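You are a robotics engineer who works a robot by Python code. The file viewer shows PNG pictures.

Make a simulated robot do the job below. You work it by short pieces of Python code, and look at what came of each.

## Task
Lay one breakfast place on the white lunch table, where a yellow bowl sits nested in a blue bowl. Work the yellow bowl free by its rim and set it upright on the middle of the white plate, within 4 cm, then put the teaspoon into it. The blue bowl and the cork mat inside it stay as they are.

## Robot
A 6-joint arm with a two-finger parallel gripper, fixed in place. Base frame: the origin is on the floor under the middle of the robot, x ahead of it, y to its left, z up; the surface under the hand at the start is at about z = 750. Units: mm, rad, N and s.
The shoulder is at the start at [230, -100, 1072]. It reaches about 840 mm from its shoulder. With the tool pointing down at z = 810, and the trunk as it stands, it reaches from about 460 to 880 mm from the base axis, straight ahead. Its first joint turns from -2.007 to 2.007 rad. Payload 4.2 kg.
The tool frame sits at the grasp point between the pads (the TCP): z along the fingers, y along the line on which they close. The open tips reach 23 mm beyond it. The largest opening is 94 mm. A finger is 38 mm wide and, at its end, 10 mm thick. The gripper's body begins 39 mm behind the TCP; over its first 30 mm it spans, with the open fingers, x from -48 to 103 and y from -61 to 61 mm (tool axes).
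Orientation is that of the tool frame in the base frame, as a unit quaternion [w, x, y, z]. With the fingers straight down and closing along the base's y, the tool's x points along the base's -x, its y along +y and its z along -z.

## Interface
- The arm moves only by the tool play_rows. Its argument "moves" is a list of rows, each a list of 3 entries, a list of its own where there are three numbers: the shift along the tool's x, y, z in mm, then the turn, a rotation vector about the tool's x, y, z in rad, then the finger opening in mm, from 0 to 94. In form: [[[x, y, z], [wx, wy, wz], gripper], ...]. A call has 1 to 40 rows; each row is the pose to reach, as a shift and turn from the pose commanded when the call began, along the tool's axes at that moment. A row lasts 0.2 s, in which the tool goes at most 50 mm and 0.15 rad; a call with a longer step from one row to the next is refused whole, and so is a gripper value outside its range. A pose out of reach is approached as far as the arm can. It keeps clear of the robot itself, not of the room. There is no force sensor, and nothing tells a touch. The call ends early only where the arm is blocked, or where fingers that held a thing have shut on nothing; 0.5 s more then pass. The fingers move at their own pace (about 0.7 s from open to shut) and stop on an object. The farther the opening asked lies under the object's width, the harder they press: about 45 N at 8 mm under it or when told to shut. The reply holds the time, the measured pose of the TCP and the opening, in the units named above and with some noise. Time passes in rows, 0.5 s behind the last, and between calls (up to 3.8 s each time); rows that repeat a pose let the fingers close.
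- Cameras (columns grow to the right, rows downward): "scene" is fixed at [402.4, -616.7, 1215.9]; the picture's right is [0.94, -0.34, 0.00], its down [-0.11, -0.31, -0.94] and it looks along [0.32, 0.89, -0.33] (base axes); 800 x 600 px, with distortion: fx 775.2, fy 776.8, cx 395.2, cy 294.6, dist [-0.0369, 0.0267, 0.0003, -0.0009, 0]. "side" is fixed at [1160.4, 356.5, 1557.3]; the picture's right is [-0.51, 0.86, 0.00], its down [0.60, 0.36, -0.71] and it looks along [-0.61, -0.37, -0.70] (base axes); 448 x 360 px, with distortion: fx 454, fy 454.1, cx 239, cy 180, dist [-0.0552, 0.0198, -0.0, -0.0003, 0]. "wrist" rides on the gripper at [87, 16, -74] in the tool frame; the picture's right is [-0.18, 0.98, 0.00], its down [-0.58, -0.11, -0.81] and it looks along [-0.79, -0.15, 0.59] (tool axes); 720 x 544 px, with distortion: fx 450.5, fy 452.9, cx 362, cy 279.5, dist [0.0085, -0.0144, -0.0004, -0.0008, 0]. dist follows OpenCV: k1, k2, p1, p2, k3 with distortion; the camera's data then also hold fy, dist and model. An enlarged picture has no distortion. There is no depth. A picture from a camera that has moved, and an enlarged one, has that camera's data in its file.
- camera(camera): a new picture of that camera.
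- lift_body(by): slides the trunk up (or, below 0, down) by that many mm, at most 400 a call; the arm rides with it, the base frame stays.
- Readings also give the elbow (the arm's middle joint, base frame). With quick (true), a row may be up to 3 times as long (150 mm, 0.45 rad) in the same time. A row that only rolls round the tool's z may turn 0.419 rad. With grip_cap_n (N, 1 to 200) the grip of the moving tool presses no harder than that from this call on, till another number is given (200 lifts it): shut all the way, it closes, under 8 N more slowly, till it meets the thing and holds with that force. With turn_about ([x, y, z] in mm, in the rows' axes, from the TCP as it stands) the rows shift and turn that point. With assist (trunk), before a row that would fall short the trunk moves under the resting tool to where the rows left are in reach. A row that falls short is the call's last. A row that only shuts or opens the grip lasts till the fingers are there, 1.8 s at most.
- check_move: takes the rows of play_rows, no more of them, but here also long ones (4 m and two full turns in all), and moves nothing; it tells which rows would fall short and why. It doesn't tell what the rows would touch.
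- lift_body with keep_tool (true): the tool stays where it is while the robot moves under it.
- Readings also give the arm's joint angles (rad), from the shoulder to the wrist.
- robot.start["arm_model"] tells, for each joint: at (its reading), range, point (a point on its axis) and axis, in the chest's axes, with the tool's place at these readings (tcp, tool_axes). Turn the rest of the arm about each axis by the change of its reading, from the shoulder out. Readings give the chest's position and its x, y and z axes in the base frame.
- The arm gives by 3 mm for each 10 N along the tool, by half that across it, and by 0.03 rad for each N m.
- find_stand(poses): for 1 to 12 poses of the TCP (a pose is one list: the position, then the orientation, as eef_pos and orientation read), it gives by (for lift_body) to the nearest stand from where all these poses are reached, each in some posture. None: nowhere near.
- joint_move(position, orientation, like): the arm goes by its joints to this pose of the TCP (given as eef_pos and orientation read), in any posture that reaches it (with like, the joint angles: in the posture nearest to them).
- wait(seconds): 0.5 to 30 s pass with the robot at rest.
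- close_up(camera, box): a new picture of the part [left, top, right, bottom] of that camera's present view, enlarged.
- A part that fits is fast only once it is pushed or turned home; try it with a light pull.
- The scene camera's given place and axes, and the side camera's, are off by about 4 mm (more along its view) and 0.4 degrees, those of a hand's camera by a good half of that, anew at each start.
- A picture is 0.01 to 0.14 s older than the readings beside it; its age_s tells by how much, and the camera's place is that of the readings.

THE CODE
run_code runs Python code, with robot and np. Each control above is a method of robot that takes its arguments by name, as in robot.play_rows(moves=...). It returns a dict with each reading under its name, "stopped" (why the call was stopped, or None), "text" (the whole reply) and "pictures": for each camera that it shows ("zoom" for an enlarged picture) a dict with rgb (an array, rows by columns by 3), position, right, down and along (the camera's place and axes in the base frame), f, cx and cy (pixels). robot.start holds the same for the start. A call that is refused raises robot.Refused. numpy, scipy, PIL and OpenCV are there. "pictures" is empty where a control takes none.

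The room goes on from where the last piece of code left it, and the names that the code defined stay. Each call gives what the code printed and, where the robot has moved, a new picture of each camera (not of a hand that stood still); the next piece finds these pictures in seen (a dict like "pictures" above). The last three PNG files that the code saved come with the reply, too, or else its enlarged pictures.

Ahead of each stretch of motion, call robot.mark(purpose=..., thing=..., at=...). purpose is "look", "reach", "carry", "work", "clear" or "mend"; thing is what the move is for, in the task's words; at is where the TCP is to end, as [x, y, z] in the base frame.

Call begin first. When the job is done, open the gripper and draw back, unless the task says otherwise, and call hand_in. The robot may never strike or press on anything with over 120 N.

Request:
begin()

```text
The code runs in /workdir/runs/start0.
time: 0.0
eef_pos: [575.2, 181.2, 1156.3]
orientation: [0.0, 0.001, 1.0, 0.001]
width: 94.0
joint angles: [-0.684, 0.304, 0.0, 1.581, -0.003, 1.257, 0.689]
elbow: [337.2, -14.8, 1392.8]
trunk travel left (down, up): [-667.0, 323.0]
chest position: [229.9, 0.5, 1072.7]
chest axes: [[1.0, -0.0002, 0.0], [0.0002, 1.0, 0.0], [0.0, 0.0, 1.0]]
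at 0 s; pictures: scene, wrist, side
```

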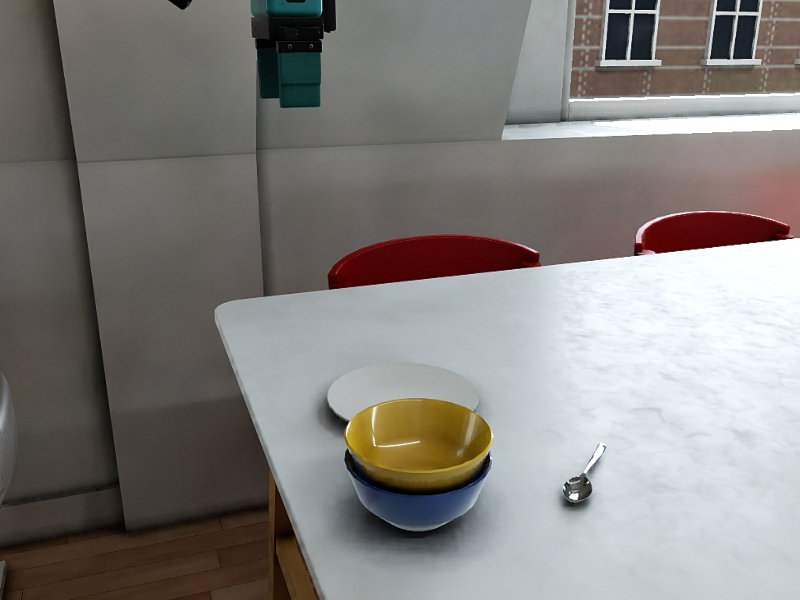

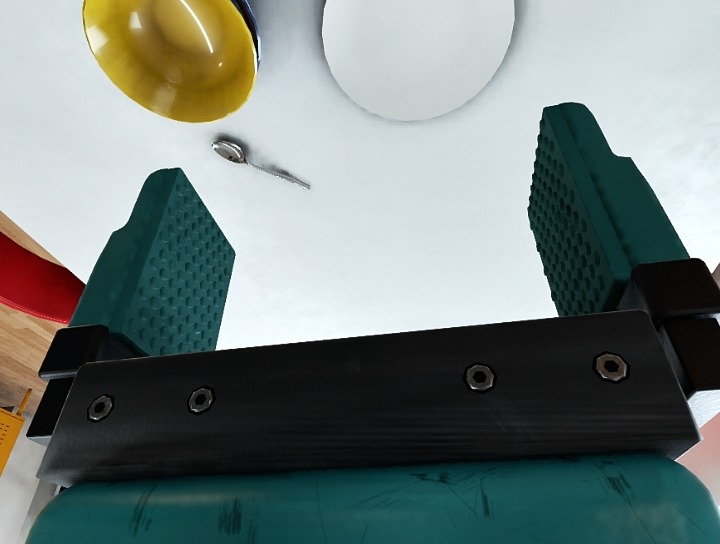

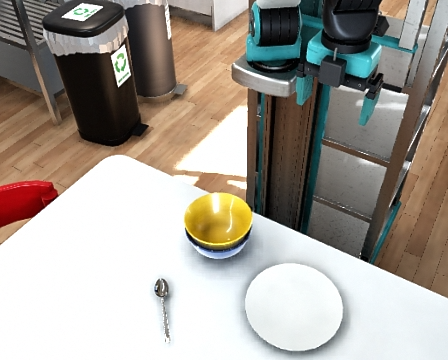

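```python
from PIL import Image
import cv2, json
s=robot.start
print({k:v for k,v in s.items() if k not in('pictures',)})
for k,p in s['pictures'].items():
    print(k,{a:b for a,b in p.items() if a!='rgb'})
z1=robot.close_up(camera='scene',box=[320,380,520,550])
z2=robot.close_up(camera='scene',box=[520,410,660,530])
z3=robot.close_up(camera='side',box=[168,180,268,270])
for z in (z1,z2,z3):
    print(z['text']); print({k:{a:(b if a!='rgb' else b.shape) for a,b in p.items()} for k,p in z['pictures'].items()})
```

```text
{'stopped': None, 'text': 'time: 0.0\neef_pos: [575.2, 181.2, 1156.3]\norientation: [0.0, 0.001, 1.0, 0.001]\nwidth: 94.0\njoint angles: [-0.684, 0.304, 0.0, 1.581, -0.003, 1.257, 0.689]\nelbow: [337.2, -14.8, 1392.8]\ntrunk travel left (down, up): [-667.0, 323.0]\nchest position: [229.9, 0.5, 1072.7]\nchest axes: [[1.0, -0.0002, 0.0], [0.0002, 1.0, 0.0], [0.0, 0.0, 1.0]]', 'time': 0.0, 'eef_pos': [575.2, 181.2, 1156.3], 'orientation': [0.0, 0.001, 1.0, 0.001], 'width': 94.0, 'joint angles': [-0.684, 0.304, 0.0, 1.581, -0.003, 1.257, 0.689], 'elbow': [337.2, -14.8, 1392.8], 'trunk travel left (down, up)': [-667.0, 323.0], 'chest position': [229.9, 0.5, 1072.7], 'chest axes': [[1.0, -0.0002, 0.0], [0.0002, 1.0, 0.0], [0.0, 0.0, 1.0]], 'arm_model': {'at': [-0.68399, 0.30316, 0.0, 1.58197, -0.00419, 1.25629, 0.68958], 'range': [[-1.95477, 1.95477], [-0.31416, 2.70526], [0.0, 0.0], [0.03491, 2.56563], [-1.46608, 1.46608], [-2.00713, 2.00713], [-3.00197, 3.00197]], 'point': [[0.0, -100.0, -99.9], [-0.1, -100.0, 0.1], [24.2, -80.2, 100.2], [107.9, -12.0, 323.0], [289.2, 135.9, 285.3], [345.1, 181.8, 261.8], [345.0, 181.9, 191.8]], 'axis': [[0.0, 0.0, -1.0], [-0.6319, 0.7751, 0.0], [0.0, 0.0, 0.0], [-0.6319, 0.7751, 0.0], [-0.2396, -0.1954, -0.951], [-0.635,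 0.7725, 0.0013], [-0.0007, 0.0011, -1.0]], 'slides': [False, False, False, False, False, False, False], 'tcp': [344.9, 182.0, 84.8], 'tool_axes': [[-1.0, 0.0016, 0.0007], [0.0016, 1.0, 0.0011], [-0.0007, 0.0011, -1.0]]}}
scene {'position': array([ 402.4, -616.7, 1215.9]), 'right': array([ 0.9417, -0.3363,  0.    ]), 'down': array([-0.1114, -0.312 , -0.9435]), 'along': array([ 0.3173,  0.8885, -0.3313]), 'f': 775.2, 'cx': 395.2, 'cy': 294.6, 'fy': 776.8, 'dist': array([-0.0369,  0.0267,  0.0003, -0.0009,  0.    ]), 'model': 'radial', 'age_s': 0.05}
wrist {'position': array([ 487.4,  196.6, 1230.1]), 'right': array([1.864e-01, 9.825e-01, 3.000e-04]), 'down': array([ 0.5832, -0.1109,  0.8047]), 'along': array([ 0.7907, -0.1498, -0.5937]), 'f': 450.5, 'cx': 362.0, 'cy': 279.5, 'fy': 452.9, 'dist': array([ 0.0085, -0.0144, -0.0004, -0.0008,  0.    ]), 'model': 'radial', 'age_s': 0.044}
side {'position': array([1160.4,  356.5, 1557.3]), 'right': array([-0.514 ,  0.8578,  0.    ]), 'down': array([ 0.602 ,  0.3607, -0.7124]), 'along': array([-0.6111, -0.3661, -0.7018]), 'f': 454.0, 'cx': 239.0, 'cy': 180.0, 'fy': 454.1, 'dist': array([-0.0552,  0.0198, -0.    , -0.0003,  0.    ]), 'model': 'radial', 'age_s': 0.072}
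3.52 times; it has an f, cx and cy of its own
{'zoom': {'position': array([ 402.4, -616.7, 1215.9]), 'right': array([ 0.9417, -0.3363,  0.    ]), 'down': array([-0.1114, -0.312 , -0.9435]), 'along': array([ 0.3173,  0.8885, -0.3313]), 'f': 2732.0, 'cx': 311.6, 'cy': -300.6, 'age_s': 0.05, 'rgb': (602, 800, 3)}}
4.97 times; it has an f, cx and cy of its own
{'zoom': {'position': array([ 402.4, -616.7, 1215.9]), 'right': array([ 0.9417, -0.3363,  0.    ]), 'down': array([-0.1114, -0.312 , -0.9435]), 'along': array([ 0.3173,  0.8885, -0.3313]), 'f': 3851.3, 'cx': -573.5, 'cy': -573.4, 'age_s': 0.05, 'rgb': (602, 800, 3)}}
3.97 times; it has an f, cx and cy of its own
{'zoom': {'position': array([1160.4,  356.5, 1557.3]), 'right': array([-0.514 ,  0.8578,  0.    ]), 'down': array([ 0.602 ,  0.3607, -0.7124]), 'along': array([-0.6111, -0.3661, -0.7018]), 'f': 1802.9, 'cx': 307.6, 'cy': -0.1, 'age_s': 0.072, 'rgb': (358, 448, 3)}}
at 0 s; pictures: 002_zoom.png, 003_zoom.png, 004_zoom.png
```

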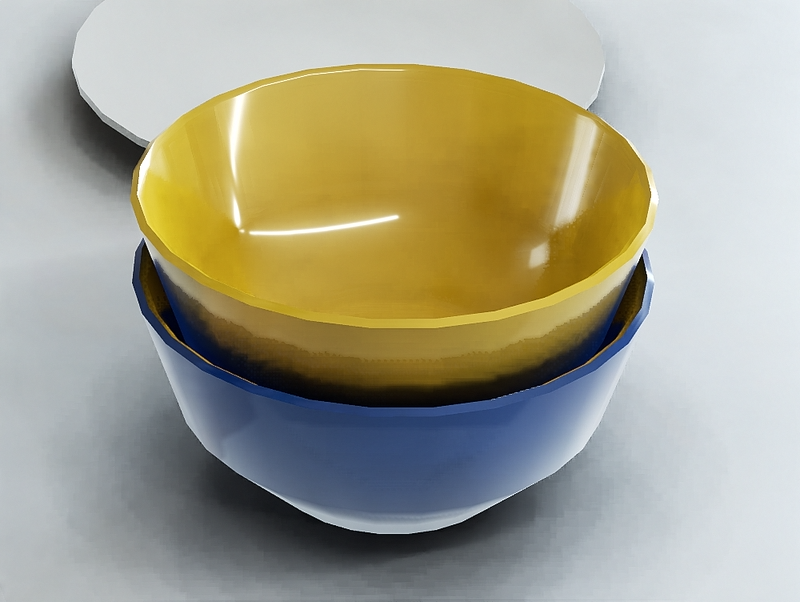

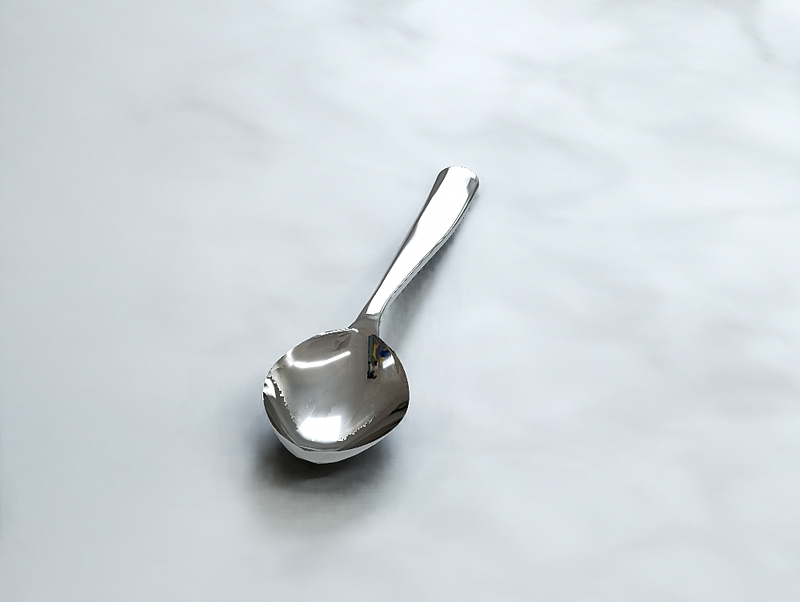

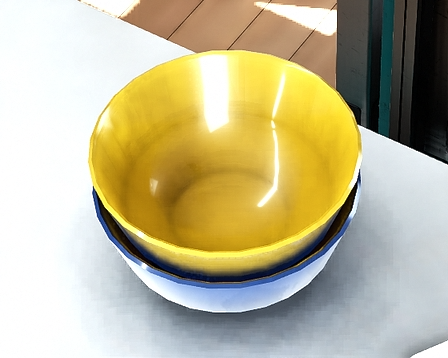

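```python
z4=robot.close_up(camera='side',box=[120,265,210,350])
z5=robot.close_up(camera='side',box=[230,250,360,358])
z6=robot.close_up(camera='scene',box=[310,340,500,460])
```

```text
at 0 s; pictures: 005_zoom.png, 006_zoom.png, 007_zoom.png
```

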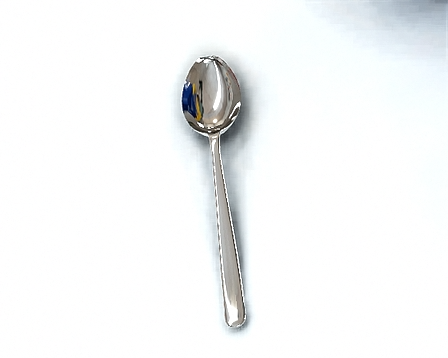

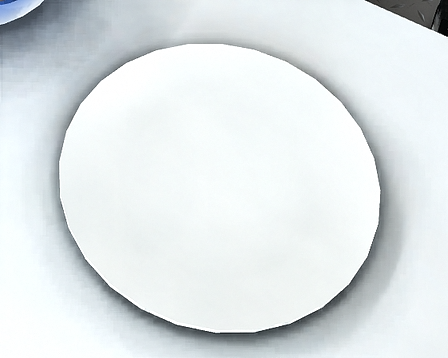

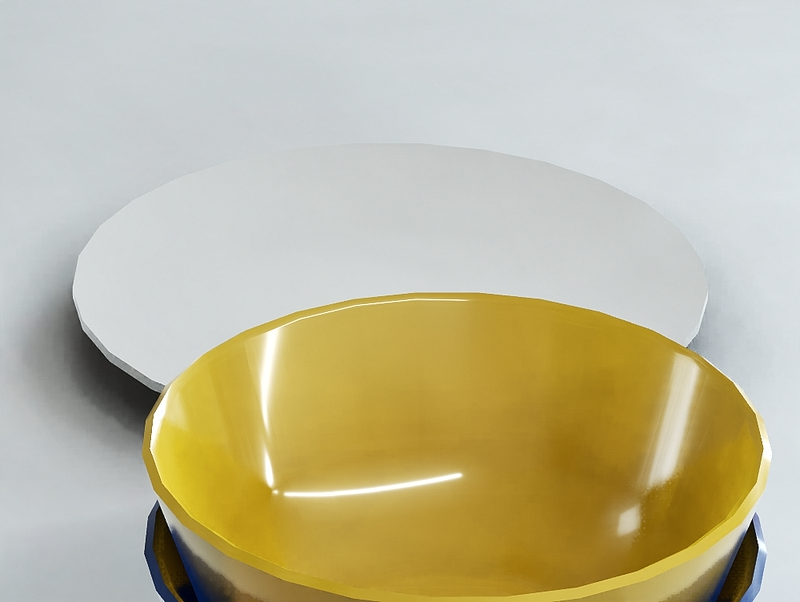

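```python
z7=robot.close_up(camera='wrist',box=[195,115,325,213])
z8=robot.close_up(camera='wrist',box=[70,0,280,150])
z9=robot.close_up(camera='wrist',box=[310,0,530,150])
```

```text
at 0 s; pictures: 008_zoom.png, 009_zoom.png, 010_zoom.png
```

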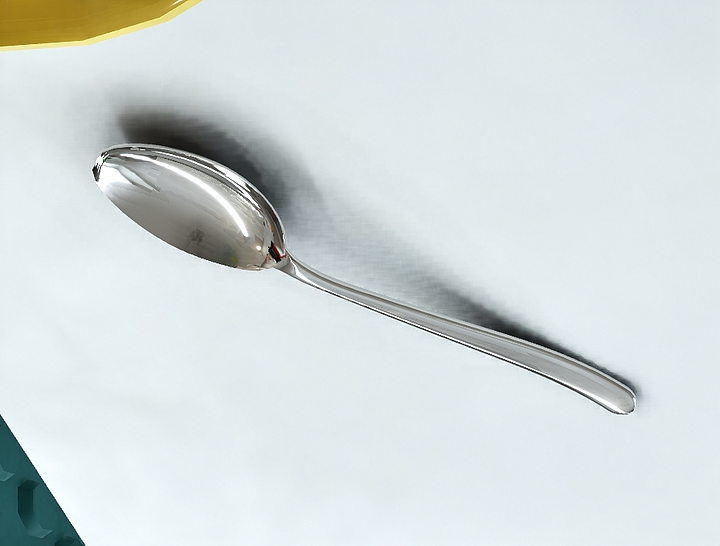

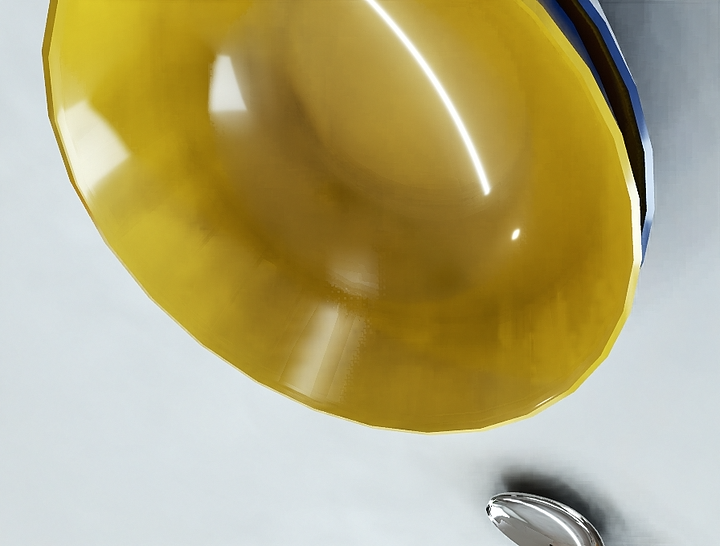

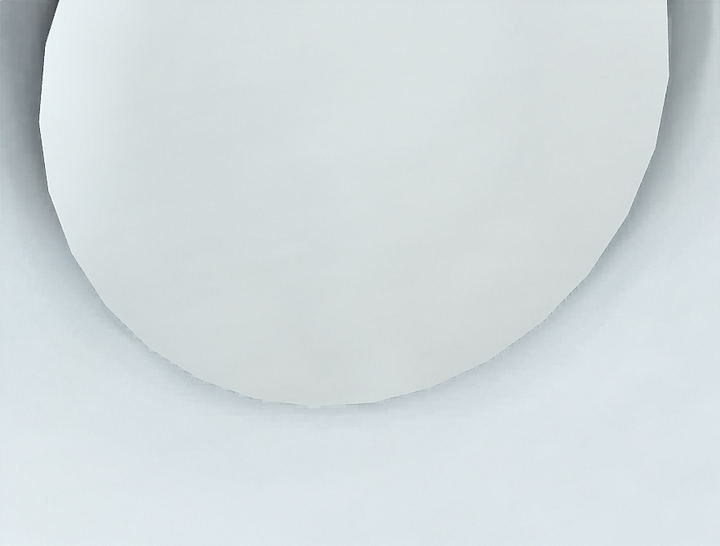

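```python
from scipy.optimize import least_squares
from scipy.spatial.transform import Rotation as Rot, Slerp
def P(z): return z['pictures']['zoom'] if 'pictures' in z else z
def ray(p,u,v):
    fx=p['f'];fy=p.get('fy',fx)
    if 'dist' in p and p['dist'] is not None:
        K=np.array([[fx,0,p['cx']],[0,fy,p['cy']],[0,0,1.]])
        x,y=cv2.undistortPoints(np.array([[[u,v]]],float),K,np.array(p['dist'],float))[0,0]
    else: x=(u-p['cx'])/fx;y=(v-p['cy'])/fy
    d=x*np.array(p['right'])+y*np.array(p['down'])+np.array(p['along'])
    return np.array(p['position'],float),d/np.linalg.norm(d)
def proj(p,X):
    X=np.atleast_2d(X)-p['position']
    R=np.array([p['right'],p['down'],p['along']])
    c=X@R.T
    x=c[:,0]/c[:,2];y=c[:,1]/c[:,2]
    if 'dist' in p and p['dist'] is not None:
        k1,k2,p1,p2,k3=p['dist'];r2=x*x+y*y;k=1+k1*r2+k2*r2*r2
        x,y=x*k+2*p1*x*y+p2*(r2+2*x*x),y*k+p1*(r2+2*y*y)+2*p2*x*y
    return np.c_[p['f']*x+p['cx'],p.get('fy',p['f'])*y+p['cy']]
def onz(p,u,v,z):
    o,d=ray(p,u,v);return o+d*(z-o[2])/d[2]
def tri(obs):
    A=np.zeros((3,3));b=np.zeros(3)
    rs=[ray(*o) for o in obs]
    for o,d in rs:
        M=np.eye(3)-np.outer(d,d);A+=M;b+=M@o
    X=np.linalg.solve(A,b)
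    return X,[round(float(np.linalg.norm(np.cross(X-o,d))),1) for o,d in rs]
def fitcirc(sets,x0):
    def res(x):
        r=[]
        for p,pts in sets:
            for u,v in pts:
                X=onz(p,u,v,x[2]);r.append(np.hypot(*(X[:2]-x[:2]))-x[3])
        return r
    f=least_squares(res,x0);return f.x,np.round(f.fun,1)
Y1=[(131,195),(134,168),(150,142),(177,116),(213,96),(259,79),(310,69),(362,64),(416,64),(470,69),(520,80),(565,96),(603,118),(631,143),(651,170),(658,197),(654,227),(636,255),(604,281),(559,304),(504,320),(441,328),(376,328),(311,321),(251,305),(200,281),(162,254),(139,225)]
Y3=[(89,158),(92,131),(106,104),(131,79),(165,60),(203,51),(243,50),(283,59),(317,75),(345,100),(359,127),(362,157),(355,189),(334,217),(301,240),(260,254),(214,258),(168,252),(130,236),(103,209),(91,183)]
Y8=[(50,0),(42,55),(48,115),(68,178),(104,240),(152,298),(210,349),(272,389),(333,416),(385,429),(432,434),(483,430),(531,417),(574,392),(608,357),(631,311),(641,258),(639,198),(623,136),(596,76),(556,20)]
for sets in ([(P(z1),Y1),(P(z3),Y3),(P(z8),Y8)],[(P(z1),Y1),(P(z3),Y3)],[(P(z1),Y1),(P(z8),Y8)],[(P(z3),Y3),(P(z8),Y8)]):
    print('yellow',*fitcirc(sets,[650,0,850,80]))
B1=[(134,252),(132,282),(142,313),(166,343),(204,370),(254,394),(311,409),(374,417),(440,416),(501,407),(556,391),(602,366),(633,340),(650,310),(654,281),(648,252)]
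B3=[(93,196),(100,222),(118,249),(149,270),(189,284),(233,287),(277,280),(314,262),(342,236),(357,207),(361,181)]
print('blue',*fitcirc([(P(z1),B1),(P(z3),B3),(P(z8),[(596,0),(634,82),(651,144),(654,204),(644,260)])],[650,0,820,80]))
PL5=[(59,163),(65,130),(82,98),(110,72),(146,53),(188,44),(231,44),(274,56),(314,78),(347,108),(370,145),(380,187),(379,228),(363,267),(335,299),(298,321),(255,332),(208,332),(163,320),(123,298),(90,269),(69,235),(60,200)]
PL6=[(73,292),(79,256),(102,223),(145,193),(199,170),(262,153),(330,144),(400,143),(470,148),(537,161),(600,183),(655,209),(691,240),(707,272),(707,305),(80,320),(108,352),(150,378)]
PL9=[(58,0),(45,48),(39,120),(48,189),(71,252),(106,307),(150,350),(203,381),(259,400),(317,407),(374,403),(432,387),(490,361),(542,323),(589,274),(629,215),(656,148),(669,75),(667,0)]
for sets in ([(P(z5),PL5),(P(z6),PL6),(P(z9),PL9)],[(P(z5),PL5),(P(z6),PL6)],[(P(z5),PL5),(P(z9),PL9)],[(P(z6),PL6),(P(z9),PL9)]):
    print('plate',*fitcirc(sets,[700,200,770,100]))
print('handle end',tri([(P(z2),463,169),(P(z4),236,327),(P(z7),634,407)]))
print('neck',tri([(P(z2),366,325),(P(z4),214,135),(P(z7),287,264)]))
print('tip',tri([(P(z2),318,450),(P(z4),209,56),(P(z7),96,165)]))
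```

```text
yellow [650.23367436   2.05433167 840.21667351  72.2441571 ] [ 2.7  3.2  3.   3.4  3.1  2.9  1.9  1.3  0.8  0.8  0.1 -0.5 -1.8 -2.7
 -2.5 -2.6 -2.1 -1.8 -1.5 -0.7 -0.1  0.1  0.3  1.   1.3  1.3  2.   2.5
  0.2  0.3 -0.2 -0.7 -1.1 -2.5 -3.2 -4.2 -3.7 -2.7 -2.1 -1.5  0.4  1.
  1.4  1.5  1.8  3.1  4.1  3.1  1.9 -0.6  0.   0.6  1.2  1.1  1.   0.8
  0.9  1.   0.6  0.4 -0.2 -0.3 -0.8 -1.3 -2.  -2.7 -2.9 -3.  -2.8 -3.1]
yellow [650.34838927   3.47498759 839.51157421  72.60544089] [ 2.1  2.5  2.4  2.8  2.5  2.4  1.4  0.9  0.5  0.5  0.  -0.5 -1.7 -2.6
 -2.4 -2.4 -1.9 -1.6 -1.3 -0.6 -0.1  0.   0.1  0.8  1.   0.9  1.4  1.9
  1.   1.4  1.1  0.8  0.4 -1.1 -2.2 -3.6 -3.7 -3.4 -3.3 -3.2 -1.6 -1.1
 -0.8 -0.5  0.2  1.9  3.5  3.   2.2]
yellow [648.05632372   1.20463437 841.5358383   72.23256583] [ 0.8  1.1  0.9  1.3  1.1  1.1  0.4  0.  -0.   0.3  0.1 -0.2 -1.  -1.6
 -1.2 -1.  -0.5 -0.2  0.   0.6  0.9  0.8  0.7  1.   0.8  0.4  0.7  0.9
 -3.1 -2.4 -1.7 -0.8 -0.6 -0.3  0.   0.6  1.2  1.2  1.4  1.2  1.3  1.1
  0.7  0.  -0.8 -1.3 -1.7 -1.8 -2.5]
yellow [ 6.51693005e+02 -2.59533562e-02  8.37830926e+02  7.20646524e+01] [-2.  -1.3 -1.1 -0.6  0.  -0.4 -0.3 -0.7 -0.   0.8  1.1  1.   2.1  1.8
  1.2  0.4 -0.1  0.6  1.3  0.3 -0.7 -0.3  0.2  0.6  1.1  0.9  0.6  0.4
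  0.5  0.7  0.4  0.3 -0.  -0.  -0.3 -0.5 -1.  -1.5 -1.5 -1.6 -1.2 -1.5]
blue [648.93071125   1.39961515 814.4256196   72.2254023 ] [ 2.6  2.   1.5  1.   0.3  0.3 -0.2 -0.4 -0.9 -1.2 -1.1 -1.5 -1.3 -1.5
 -1.7 -1.3  1.   1.8  2.7  2.2  2.1  1.8  2.2  1.4  0.4 -0.9 -1.8 -2.3
 -2.8 -2.2 -1.6 -0.6]
plate [711.91712768 212.5809591  771.10098574  95.80363591] [-0.5 -0.1 -0.3 -1.6 -2.5 -3.4 -2.9 -3.3 -3.1 -2.2 -1.5 -1.4  0.1  0.8
  1.6  2.   2.3  2.7  2.8  2.8  3.3  2.5  0.6  2.5  3.2  4.1  4.2  4.1
  4.2  3.5  1.9  1.  -0.6 -2.7 -2.  -2.1 -2.8 -3.3  2.5  1.3 -0.3  0.4
  0.8  1.1  1.3  1.4  1.6  1.6  1.   0.5 -0.  -0.6 -1.5 -1.7 -2.6 -3.4
 -3.6 -4.1 -4.6 -4.6]
plate [712.27941397 214.45313214 770.53745456  96.17442002] [ 0.6  1.3  1.4  0.2 -0.7 -1.9 -1.8 -2.8 -3.2 -2.9 -2.8 -3.2 -2.  -1.5
 -0.8 -0.3  0.2  1.   1.6  2.   3.1  2.8  1.3  2.   2.5  3.3  3.2  3.1
  3.2  2.5  0.9  0.1 -1.4 -3.3 -2.4 -2.3 -2.8 -3.1  2.2  1.2 -0.3]
plate [713.13772087 211.27229498 767.47365791  95.89668095] [-2.2 -1.1 -0.4 -0.8 -0.7 -0.9  0.3  0.3  0.6  1.3  1.6  0.9  1.7  1.5
  1.3  0.9  0.4  0.3 -0.  -0.2  0.4 -0.2 -1.7 -0.4 -0.1  0.3  0.6  0.8
  1.3  1.5  1.2  1.1  0.9  0.6 -0.1  0.  -0.7 -1.3 -1.4 -2.  -2.6 -2.7]
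plate [708.48662847 210.05094426 774.23144463  94.85655724] [ 0.8  0.8  1.2  1.   0.8  1.   0.7 -0.5 -0.8 -1.6 -2.7 -1.  -0.3 -0.3
 -0.2  1.4  0.9  0.1 -2.3 -1.9 -1.4 -0.8 -0.2  0.6  1.2  1.2  1.5  1.6
  1.6  1.1  1.3  0.6  0.  -0.2 -1.  -1.8 -2.3]
handle end (array([897.65321511,  45.65532587, 754.31353117]), [1.8, 1.5, 1.3])
neck (array([830.30735344, -17.53143009, 764.99971227]), [2.0, 1.5, 1.5])
tip (array([797.11992927, -49.32337206, 762.79440928]), [0.8, 1.7, 2.1])
at 0 s; pictures: none, as the robot has not moved
```

```python
def adj(p,c):
    q=dict(p);R=Rot.from_rotvec(c[3:]).as_matrix()
    q['position']=np.array(p['position'])+c[:3]
    for k in('right','down','along'): q[k]=R@np.array(p[k])
    return q
circs={'Y':[(0,P(z1),Y1),(1,P(z3),Y3),(2,P(z8),Y8)],'B':[(0,P(z1),B1),(1,P(z3),B3),(2,P(z8),[(596,0),(634,82),(651,144),(654,204),(644,260)])],'P':[(1,P(z5),PL5),(0,P(z6),PL6),(2,P(z9),PL9)]}
ptsobs=[[(0,P(z2),463,169),(1,P(z4),236,327),(2,P(z7),634,407)],[(0,P(z2),366,325),(1,P(z4),214,135),(2,P(z7),287,264)],[(0,P(z2),318,450),(1,P(z4),209,56),(2,P(z7),96,165)]]
def res(x):
    cams=x[:18].reshape(3,6);r=[]
    for i,c in enumerate(cams):
        k=1 if i<2 else .6
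        r+=list(c[:3]/(3*k))+list(c[3:]/(0.005*k))
    for j,(n,ss) in enumerate(circs.items()):
        c=x[18+4*j:22+4*j]
        for i,p,pts in ss:
            q=adj(p,cams[i])
            for u,v in pts:
                X=onz(q,u,v,c[2]);r.append((np.hypot(*(X[:2]-c[:2]))-c[3])/0.8)
    for j,ob in enumerate(ptsobs):
        X=x[30+3*j:33+3*j]
        for i,p,u,v in ob:
            o,d=ray(adj(p,cams[i]),u,v);r+=list(np.cross(X-o,d)/0.8)
    return np.array(r)
x0=np.r_[np.zeros(18),650,2,840,72,650,2,814,72,712,212,771,96,897,45,754,830,-17,765,797,-49,763]
f=least_squares(res,x0,x_scale=np.r_[np.tile([1,1,1,.001,.001,.001],3),np.ones(21)])
np.set_printoptions(suppress=True,precision=3,linewidth=150)
cams=f.x[:18].reshape(3,6)
print(cams);print(f.x[18:30].reshape(3,4));print(f.x[30:].reshape(3,3));print(np.std(f.fun))
cov=np.linalg.inv(f.jac.T@f.jac);print(np.sqrt(np.diag(cov))[18:])
g1=robot.close_up(camera='scene',box=[150,0,370,130])
g2=robot.close_up(camera='side',box=[280,0,420,135])
```

```text
[[ 2.373 -0.118 -4.394 -0.004 -0.006 -0.001]
 [-1.029 -0.369  0.581 -0.003 -0.003  0.   ]
 [-0.484  0.175  1.373 -0.     0.    -0.002]]
[[652.017  -2.235 837.037  72.235]
 [651.322  -2.577 811.57   72.144]
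 [714.376 209.438 767.012  95.698]]
[[900.043  42.069 752.191]
 [832.429 -21.401 762.895]
 [799.11  -53.346 760.72 ]]
0.5839933189212094
[1.629 1.653 2.137 0.238 1.636 1.644 2.209 0.327 1.782 1.771 2.396 0.325 1.983 1.859 2.52  1.873 1.841 2.465 1.835 1.849 2.465]
at 0 s; pictures: 011_zoom.png, 012_zoom.png
```

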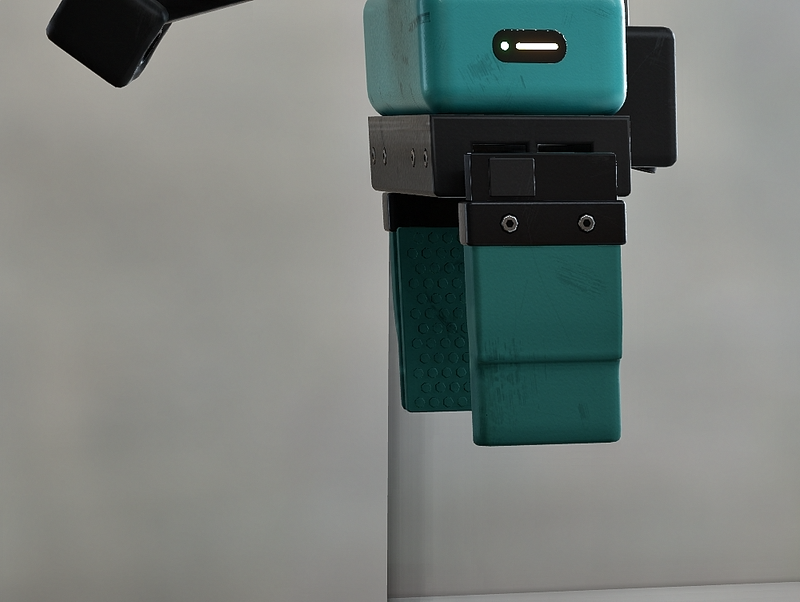

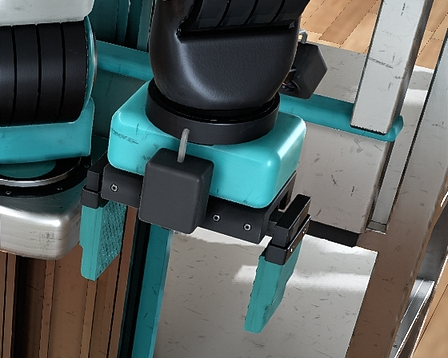

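```python
def q2R(q): return Rot.from_quat([q[1],q[2],q[3],q[0]])
def R2q(R):
    q=R.as_quat();return [float(q[3]),float(q[0]),float(q[1]),float(q[2])]
T=np.array(s['eef_pos']);R0=q2R(s['orientation'])
pts=np.array([[x,y,23] for y in(-57,-47,47,57) for x in(19,-19)])
W=T+R0.apply(pts)
for g,i in((g1,0),(g2,1)):
    print(np.c_[pts,proj(P(g),W),proj(adj(P(g),cams[i]),W)].round(1))
print(np.c_[pts,proj(s['pictures']['wrist'],W),proj(adj(s['pictures']['wrist'],cams[2]),W)].round(1))
# profile of blue bowl : for each z, the largest radius whose circle stays within the silhouette
sil=np.array([(134,252),(132,282),(142,313),(155,352),(172,391),(187,426),(205,448),(238,474),(284,502),(322,521),(353,530),(384,534),(418,533),(452,526),(479,515),(518,494),(553,474),(584,449),(603,418),(619,382),(633,345),(650,310),(654,281),(648,252),(600,100),(200,100)],np.float32)
q=adj(P(z1),cams[0]);th=np.linspace(0,2*np.pi,120)
for z in range(742,812,4):
    best=None
    for r in np.arange(5,80,.5):
        pp=proj(q,np.c_[651.3+r*np.cos(th),-2.6+r*np.sin(th),np.full(120,z)])
        if all(cv2.pointPolygonTest(sil,(float(a),float(b)),True)>-1.5 for a,b in pp): best=r
    print(z,best)
```

```text
[[ 19.  -57.   23.  492.8 471.6 478.5 446.4]
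 [-19.  -57.   23.  633.5 466.2 619.9 442.3]
 [ 19.  -47.   23.  485.  467.5 470.8 442.4]
 [-19.  -47.   23.  624.1 462.3 610.6 438.5]
 [ 19.   47.   23.  419.6 433.5 406.3 409.5]
 [-19.   47.   23.  545.8 429.3 533.2 406.5]
 [ 19.   57.   23.  413.4 430.3 400.2 406.4]
 [-19.   57.   23.  538.4 426.2 525.8 403.4]]
[[ 19.  -57.   23.  106.2 247.1 109.3 246.9]
 [-19.  -57.   23.   80.1 276.8  83.1 276.9]
 [ 19.  -47.   23.  120.6 251.6 123.7 251.5]
 [-19.  -47.   23.   94.8 281.7  97.9 281.7]
 [ 19.   47.   23.  263.1 296.8 266.5 296.3]
 [-19.   47.   23.  240.7 329.9 244.2 329.5]
 [ 19.   57.   23.  279.  301.9 282.6 301.3]
 [-19.   57.   23.  257.1 335.3 260.7 334.9]]
[[ 19.  -57.   23.  147.4 168.8 150.  167.4]
 [-19.  -57.   23.  210.5 256.5 212.3 254.6]
 [ 19.  -47.   23.  181.5 163.4 183.7 162. ]
 [-19.  -47.   23.  238.4 253.  239.9 251.1]
 [ 19.   47.   23.  546.8 105.3 545.1 103.9]
 [-19.   47.   23.  529.3 216.8 528.3 214.7]
 [ 19.   57.   23.  591.3  98.3 589.   96.8]
 [-19.   57.   23.  563.8 212.5 562.5 210.4]]
742 25.5
746 31.0
750 36.0
754 40.0
758 44.5
762 48.5
766 52.5
770 56.0
774 59.5
778 61.5
782 63.0
786 64.0
790 65.5
794 67.0
798 68.0
802 69.0
806 70.5
810 71.5
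at 0 s; pictures: none, as the robot has not moved
```

```python
YC=np.array([652.0,-2.3,837.0]);PC=np.array([714.4,209.4])
cmd=[np.array(s['eef_pos'],float),q2R(s['orientation']),94.0]
def frame(x,z):
    z=np.array(z,float);z/=np.linalg.norm(z);x=np.array(x,float);x-=z*(x@z);x/=np.linalg.norm(x)
    return Rot.from_matrix(np.c_[x,np.cross(z,x),z])
def torows(poses):
    p0,Rc,_=cmd
    return [[[float(a) for a in Rc.inv().apply(np.array(p)-p0)],[float(a) for a in (Rc.inv()*R).as_rotvec()],float(g)] for p,R,g in poses]
def steps(poses):
    L=[tuple(cmd)]+list(poses)
    return (round(max(np.linalg.norm(np.array(b[0])-a[0]) for a,b in zip(L,L[1:])),1),round(max((a[1].inv()*b[1]).magnitude() for a,b in zip(L,L[1:])),3),len(poses))
def play(poses,**kw):
    r=robot.play_rows(moves=torows(poses),**kw)
    if r['stopped'] is None: cmd[:]=[np.array(poses[-1][0],float),poses[-1][1],poses[-1][2]]
    else: cmd[:]=[np.array(r['eef_pos']),q2R(r['orientation']),poses[-1][2]]
    print(r['text']);print('stopped',r['stopped'],'err',np.array(r['eef_pos'])-poses[-1][0],(q2R(r['orientation'])*poses[-1][1].inv()).as_rotvec())
    return r
def ease(t): t=np.clip(t,0,1);return t*t*(3-2*t)
def bez(C,t):
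    C=[np.array(c,float) for c in C]
    while len(C)>1: C=[a*(1-t)+b*t for a,b in zip(C,C[1:])]
    return C[0]
def curve(ctrl,R1,g1,n,start=None,rspan=(0,1),gspan=(0,1)):
    p0,Ra,g0=start or cmd
    C=[p0]+list(ctrl);ts=np.linspace(0,1,400);X=np.array([bez(C,t) for t in ts])
    L=np.r_[0,np.cumsum(np.linalg.norm(np.diff(X,axis=0),axis=1))]+ts*1e-6
    sl=Slerp([0,1],Rot.concatenate([Ra,R1]));out=[]
    for i in range(1,n+1):
        u=i/n;t=np.interp(ease(u)*L[-1],L,ts)
        out.append((bez(C,t),sl(float(ease((u-rspan[0])/(rspan[1]-rspan[0])))),g0+(g1-g0)*float(np.clip((u-gspan[0])/(gspan[1]-gspan[0]),0,1))))
    return out
a=np.radians(17.4)
zg=np.array([np.sin(a),0,-np.cos(a)]);Rg=frame([0,1,0],zg)
rimpt=YC+[-69.5,0,0]
Pg=rimpt+zg*(20-23)
Ppre=Pg-zg*45
path=curve([cmd[0]+[-10,-110,-50],Ppre-zg*110,Ppre],Rg,30,18,gspan=(.2,.8))
print(Pg,Ppre,steps(path))
print(robot.check_move(moves=torows(path+[(Pg,Rg,30)]))['text'])
h=np.array([900.0-799.1,42.1+53.3,0]);h/=np.linalg.norm(h)
Rs=frame(h,[0,0,-1]);b=np.radians(30);Rs2=frame(h,h*np.sin(b)+[0,0,-np.cos(b)])
plan=[(Ppre,Rg,30),(Pg,Rg,30),(Pg+[0,0,70],Rg,0),(Pg+[62,211,70],Rg,0),(Pg+[62,211,-20],Rg,0),(Pg+[50,211,50],Rg,30),(np.array([850,-5,850]),Rs,30),(np.array([850,-5,773]),Rs,30),(np.array([850,-5,880]),Rs,30),(np.array([735,228,900]),Rs2,0),(np.array([735,228,805]),Rs2,0)]
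print(robot.check_move(moves=torows(plan))['text'])
```

```text
[581.603  -2.3   839.863] [568.146  -2.3   882.804] (np.float64(29.0), 0.132, 18)
every row is in reach
every row is in reach
at 0 s; pictures: scene, wrist, side
```

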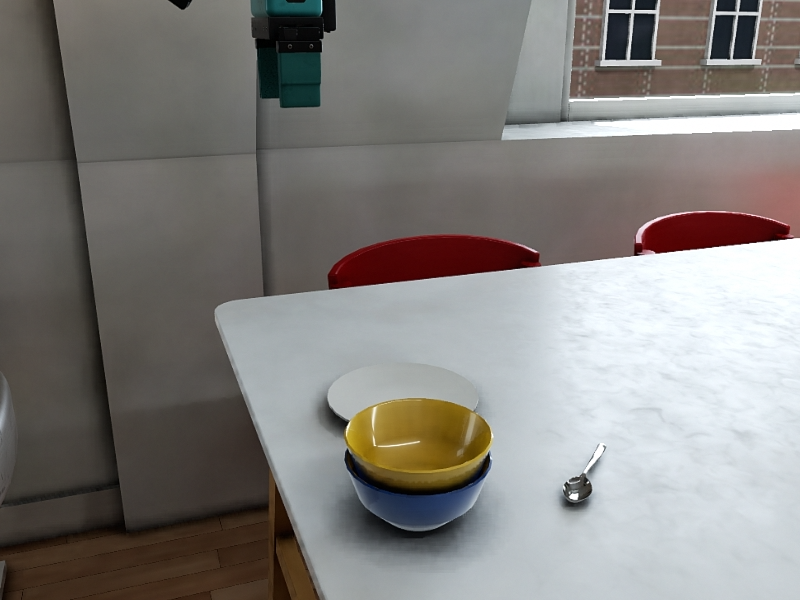

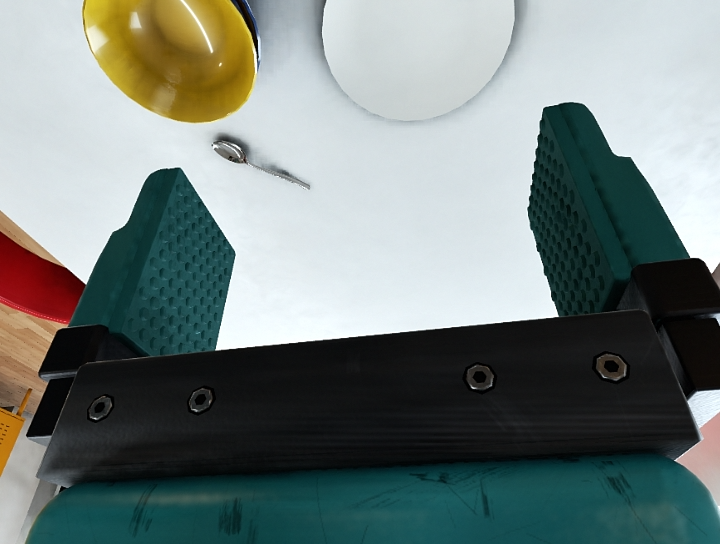

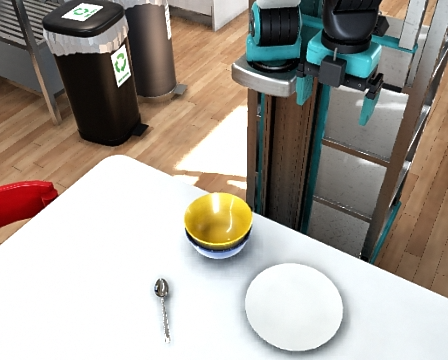

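```python
robot.mark(purpose='reach',thing='yellow bowl',at=[float(v) for v in Pg])
r=play(path)
c1=robot.close_up(camera='scene',box=[290,350,520,540])
c2=robot.close_up(camera='side',box=[160,150,290,270])
```

```text
time: 4.0
eef_pos: [567.5, -1.0, 882.2]
orientation: [0.105, 0.699, 0.7, 0.107]
width: 28.7
joint angles: [-0.354, 0.548, 0.0, 2.424, 0.101, -0.112, 1.922]
elbow: [431.6, -26.6, 1351.0]
joints allow a turn about the tool's z of: [1.047, -4.887]
trunk travel left (down, up): [-667.0, 323.0]
chest position: [229.9, 0.6, 1072.7]
chest axes: [[1.0, 0.0, -0.0001], [0.0, 1.0, 0.0], [0.0001, 0.0, 1.0]]
stopped None err [-0.646  1.3   -0.604] [0.003 0.003 0.002]
at 4 s; pictures: scene, wrist, side, 017_zoom.png, 018_zoom.png
```

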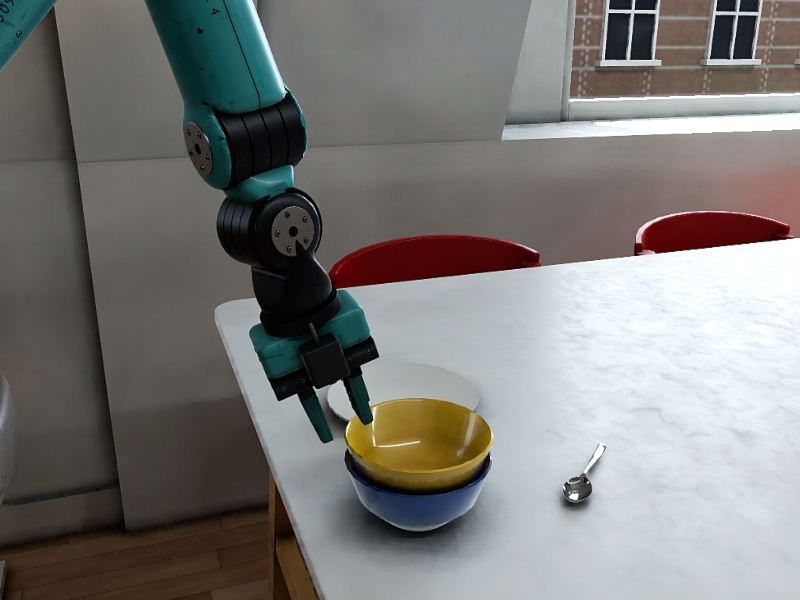

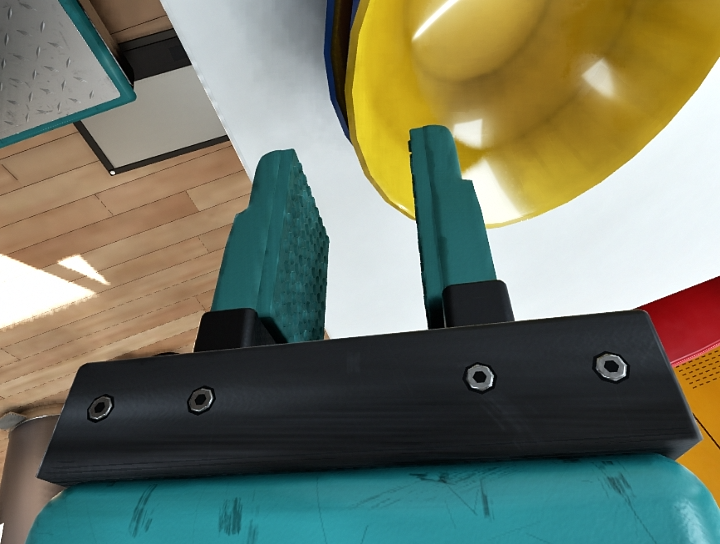

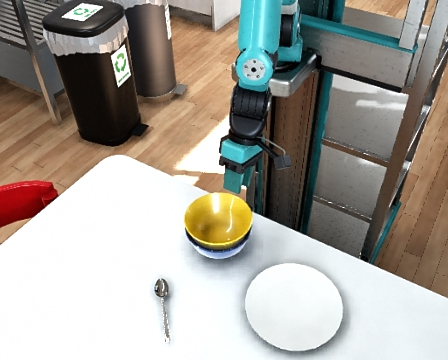

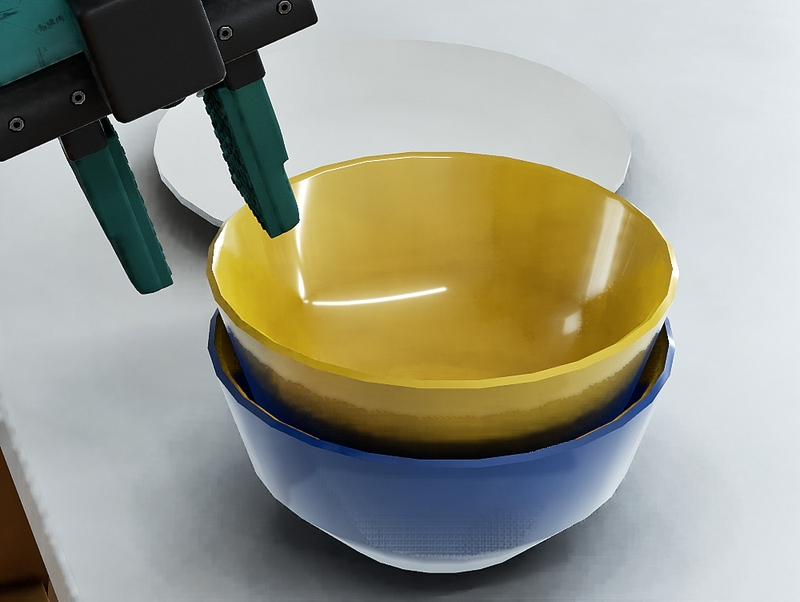

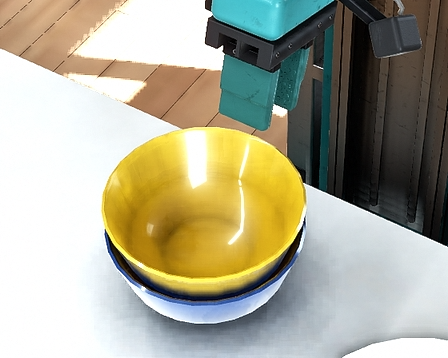

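```python
# wrist correction expressed in tool axes
wc=np.r_[R0.inv().apply(cams[2][:3]),R0.inv().apply(cams[2][3:])]
def adjw(p,r):
    R=q2R(r['orientation']);return adj(p,np.r_[R.apply(wc[:3]),R.apply(wc[3:])])
def circ(c,rad,n=100):
    th=np.linspace(0,2*np.pi,n);return np.c_[c[0]+rad*np.cos(th),c[1]+rad*np.sin(th),np.full(n,c[2])]
def fingers(p,R,w):
    out=[]
    for sg in(-1,1):
        out.append(np.array(p)+R.apply([[19,sg*w/2,23],[-19,sg*w/2,23],[-19,sg*(w/2+10),23],[19,sg*(w/2+10),23],[19,sg*w/2,23]]))
    return out
def over(p,lines,fn,sc=1.5):
    im=cv2.resize(p['rgb'],None,fx=sc,fy=sc,interpolation=cv2.INTER_CUBIC)
    for L,col in lines:
        pp=(proj(p,L)+.5)*sc-.5
        cv2.polylines(im,[np.round(pp*16).astype(np.int32)],False,col,1,cv2.LINE_AA,4)
    Image.fromarray(im).save(fn)
lines=[(circ(YC,72.2),(255,0,0)),(circ([651.3,-2.6,811.6],72.2),(0,255,0))]+[(L,(255,0,255)) for L in fingers(r['eef_pos'],q2R(r['orientation']),r['width'])]+[(L,(0,255,255)) for L in fingers(Pg,Rg,r['width'])]
w_pre=seen['wrist'];r_pre=r
over(adjw(seen['wrist'],r),lines,'o1.png');over(adj(P(c1),cams[0]),lines,'o2.png');over(adj(P(c2),cams[1]),lines,'o3.png',2)
```

```text
at 4 s; pictures: o1.png, o2.png, o3.png
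```

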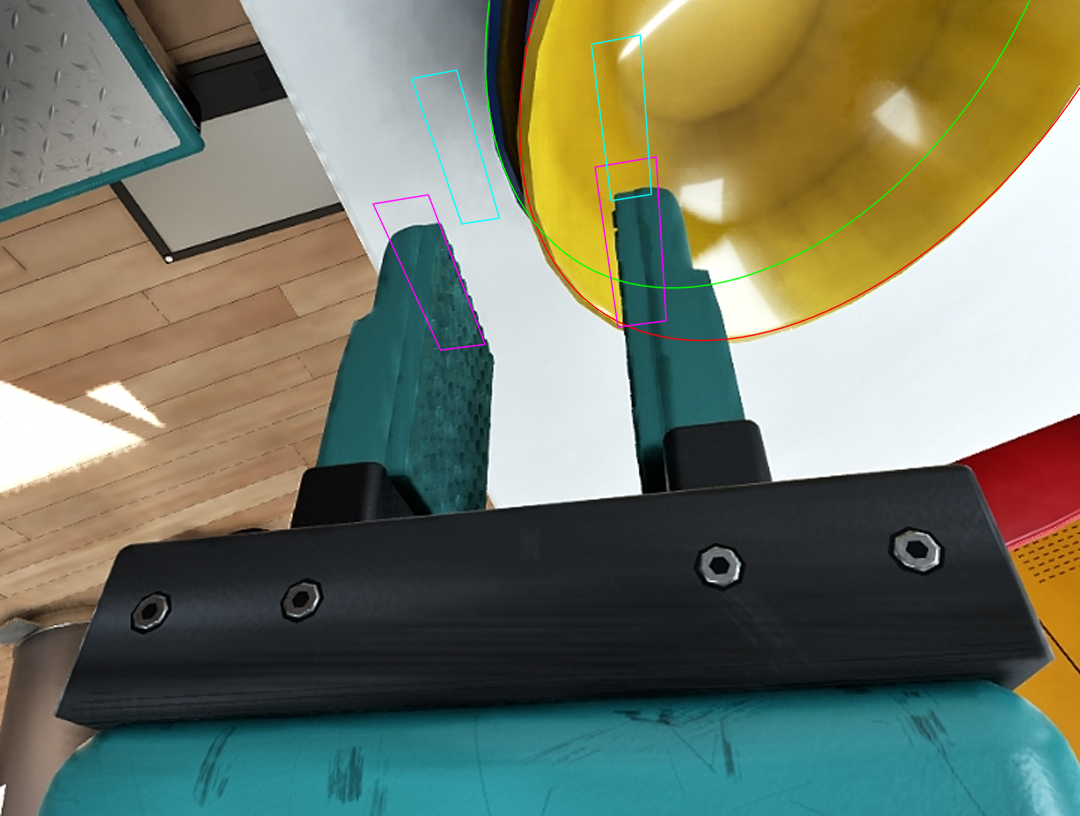

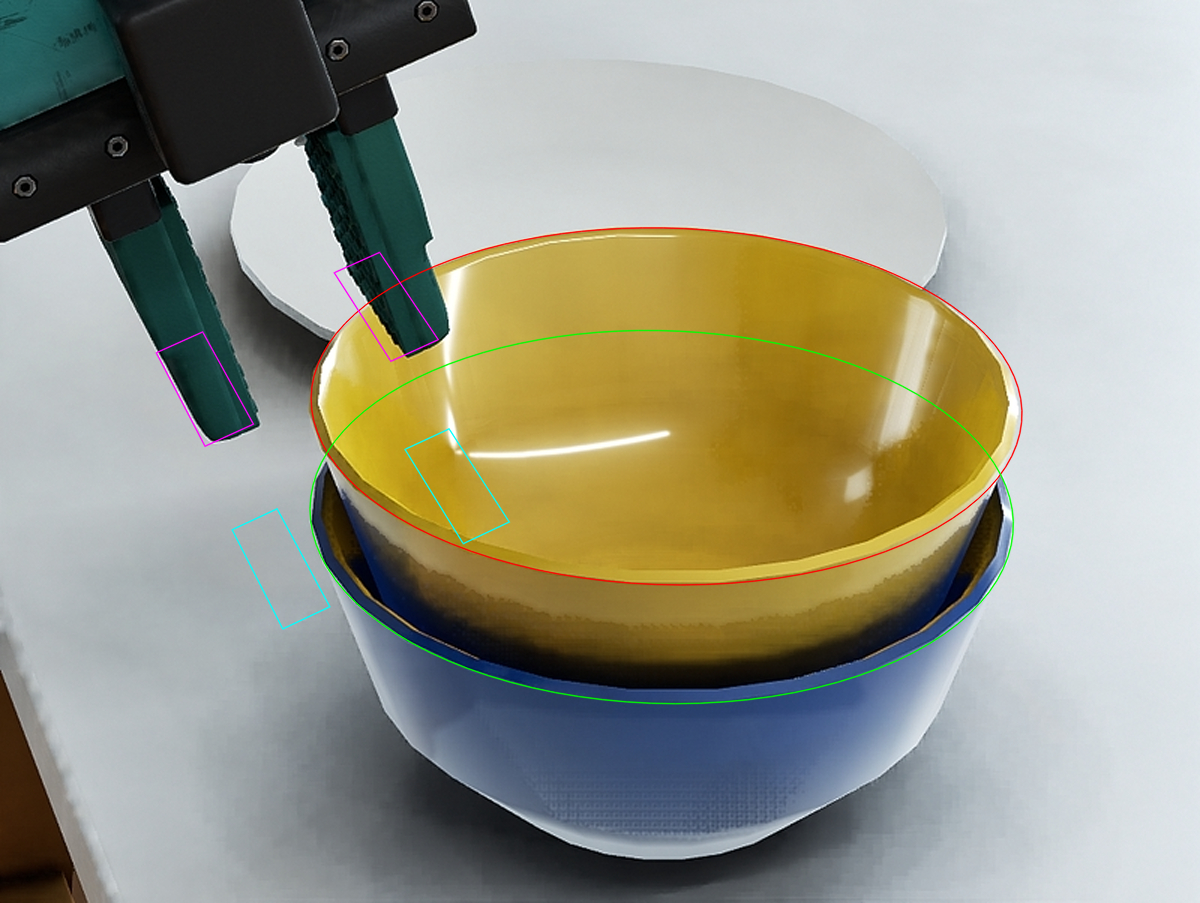

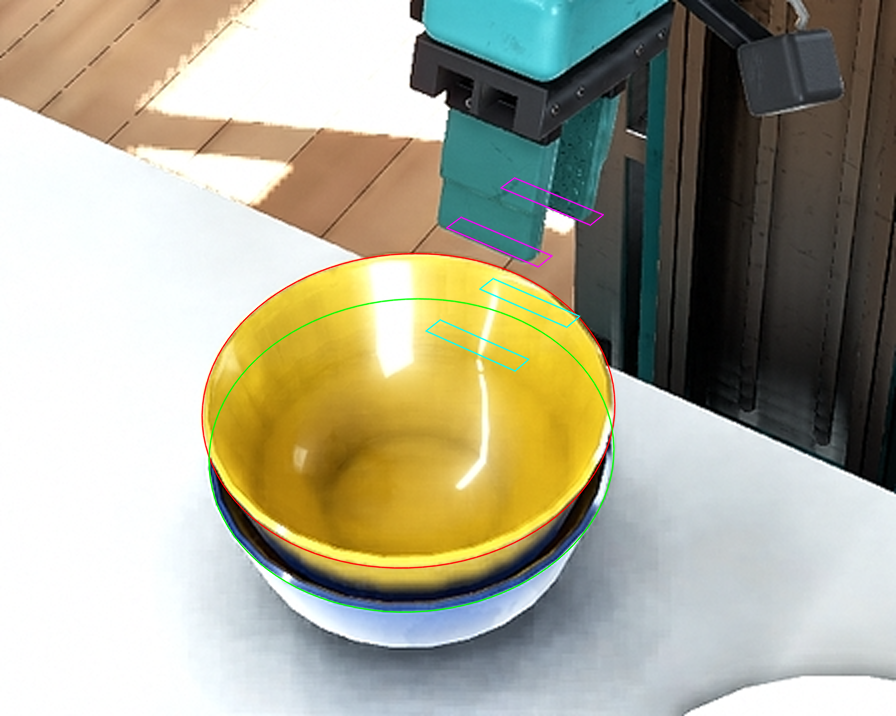

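```python
for i in range(4):
    c=robot.camera(camera='wrist');p=c['pictures']['wrist']
    print({k:c.get(k) for k in('time','eef_pos','orientation','width')},p['position'],p['along'])
p0=s['pictures']['wrist']
camT=R0.inv().apply(p0['position']-T);camR=R0.inv().as_matrix()@np.c_[p0['right'],p0['down'],p0['along']]
def toolpose(p):
    R=Rot.from_matrix(np.c_[p['right'],p['down'],p['along']]@camR.T);return p['position']-R.apply(camT),R
tp,tR=toolpose(seen['wrist']);print(camT,tp,R2q(tR),(tR*Rg.inv()).as_rotvec(),Ppre)
print(r['pictures'].keys())
if 'wrist' in r['pictures']: print(toolpose(r['pictures']['wrist'])[0])
```

```text
{'time': None, 'eef_pos': None, 'orientation': None, 'width': None} [562.5  83.1 959.4] [ 0.034 -0.791 -0.611]
{'time': None, 'eef_pos': None, 'orientation': None, 'width': None} [562.5  83.1 959.4] [ 0.034 -0.791 -0.611]
{'time': None, 'eef_pos': None, 'orientation': None, 'width': None} [562.5  83.1 959.4] [ 0.034 -0.791 -0.611]
{'time': None, 'eef_pos': None, 'orientation': None, 'width': None} [562.5  83.1 959.4] [ 0.034 -0.791 -0.611]
[ 87.831  15.372 -73.769] [569.739  -4.746 884.413] [0.10593822471501377, 0.6988085452371272, 0.6994595475148497, 0.10583029357477394] [-0.     0.003  0.001] [568.146  -2.3   882.804]
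dict_keys([])
at 4 s; pictures: none, as the robot has not moved
```

```python
Pg2=Pg+np.array([-1.2,1.2,-0.7])
path=curve([Pg2],Rg,22,6)+[(Pg2,Rg,0)]
print(steps(path))
r=play(path)
c1=robot.close_up(camera='scene',box=[290,350,520,540])
```

```text
(np.float64(10.9), 0.0, 7)
time: 5.9
eef_pos: [580.8, -0.5, 840.4]
orientation: [0.11, 0.697, 0.7, 0.11]
width: 5.9
joint angles: [-0.349, 0.703, 0.0, 2.368, 0.11, -0.225, 1.927]
elbow: [467.6, -12.6, 1315.4]
joints allow a turn about the tool's z of: [1.047, -4.887]
trunk travel left (down, up): [-667.0, 323.0]
chest position: [229.8, 0.6, 1072.8]
chest axes: [[1.0, 0.0, 0.0], [0.0, 1.0, 0.0], [0.0, 0.0, 1.0]]
stopped None err [0.397 0.6   1.237] [-0.001 -0.009  0.004]
at 6 s; pictures: scene, wrist, side, 025_zoom.png
```

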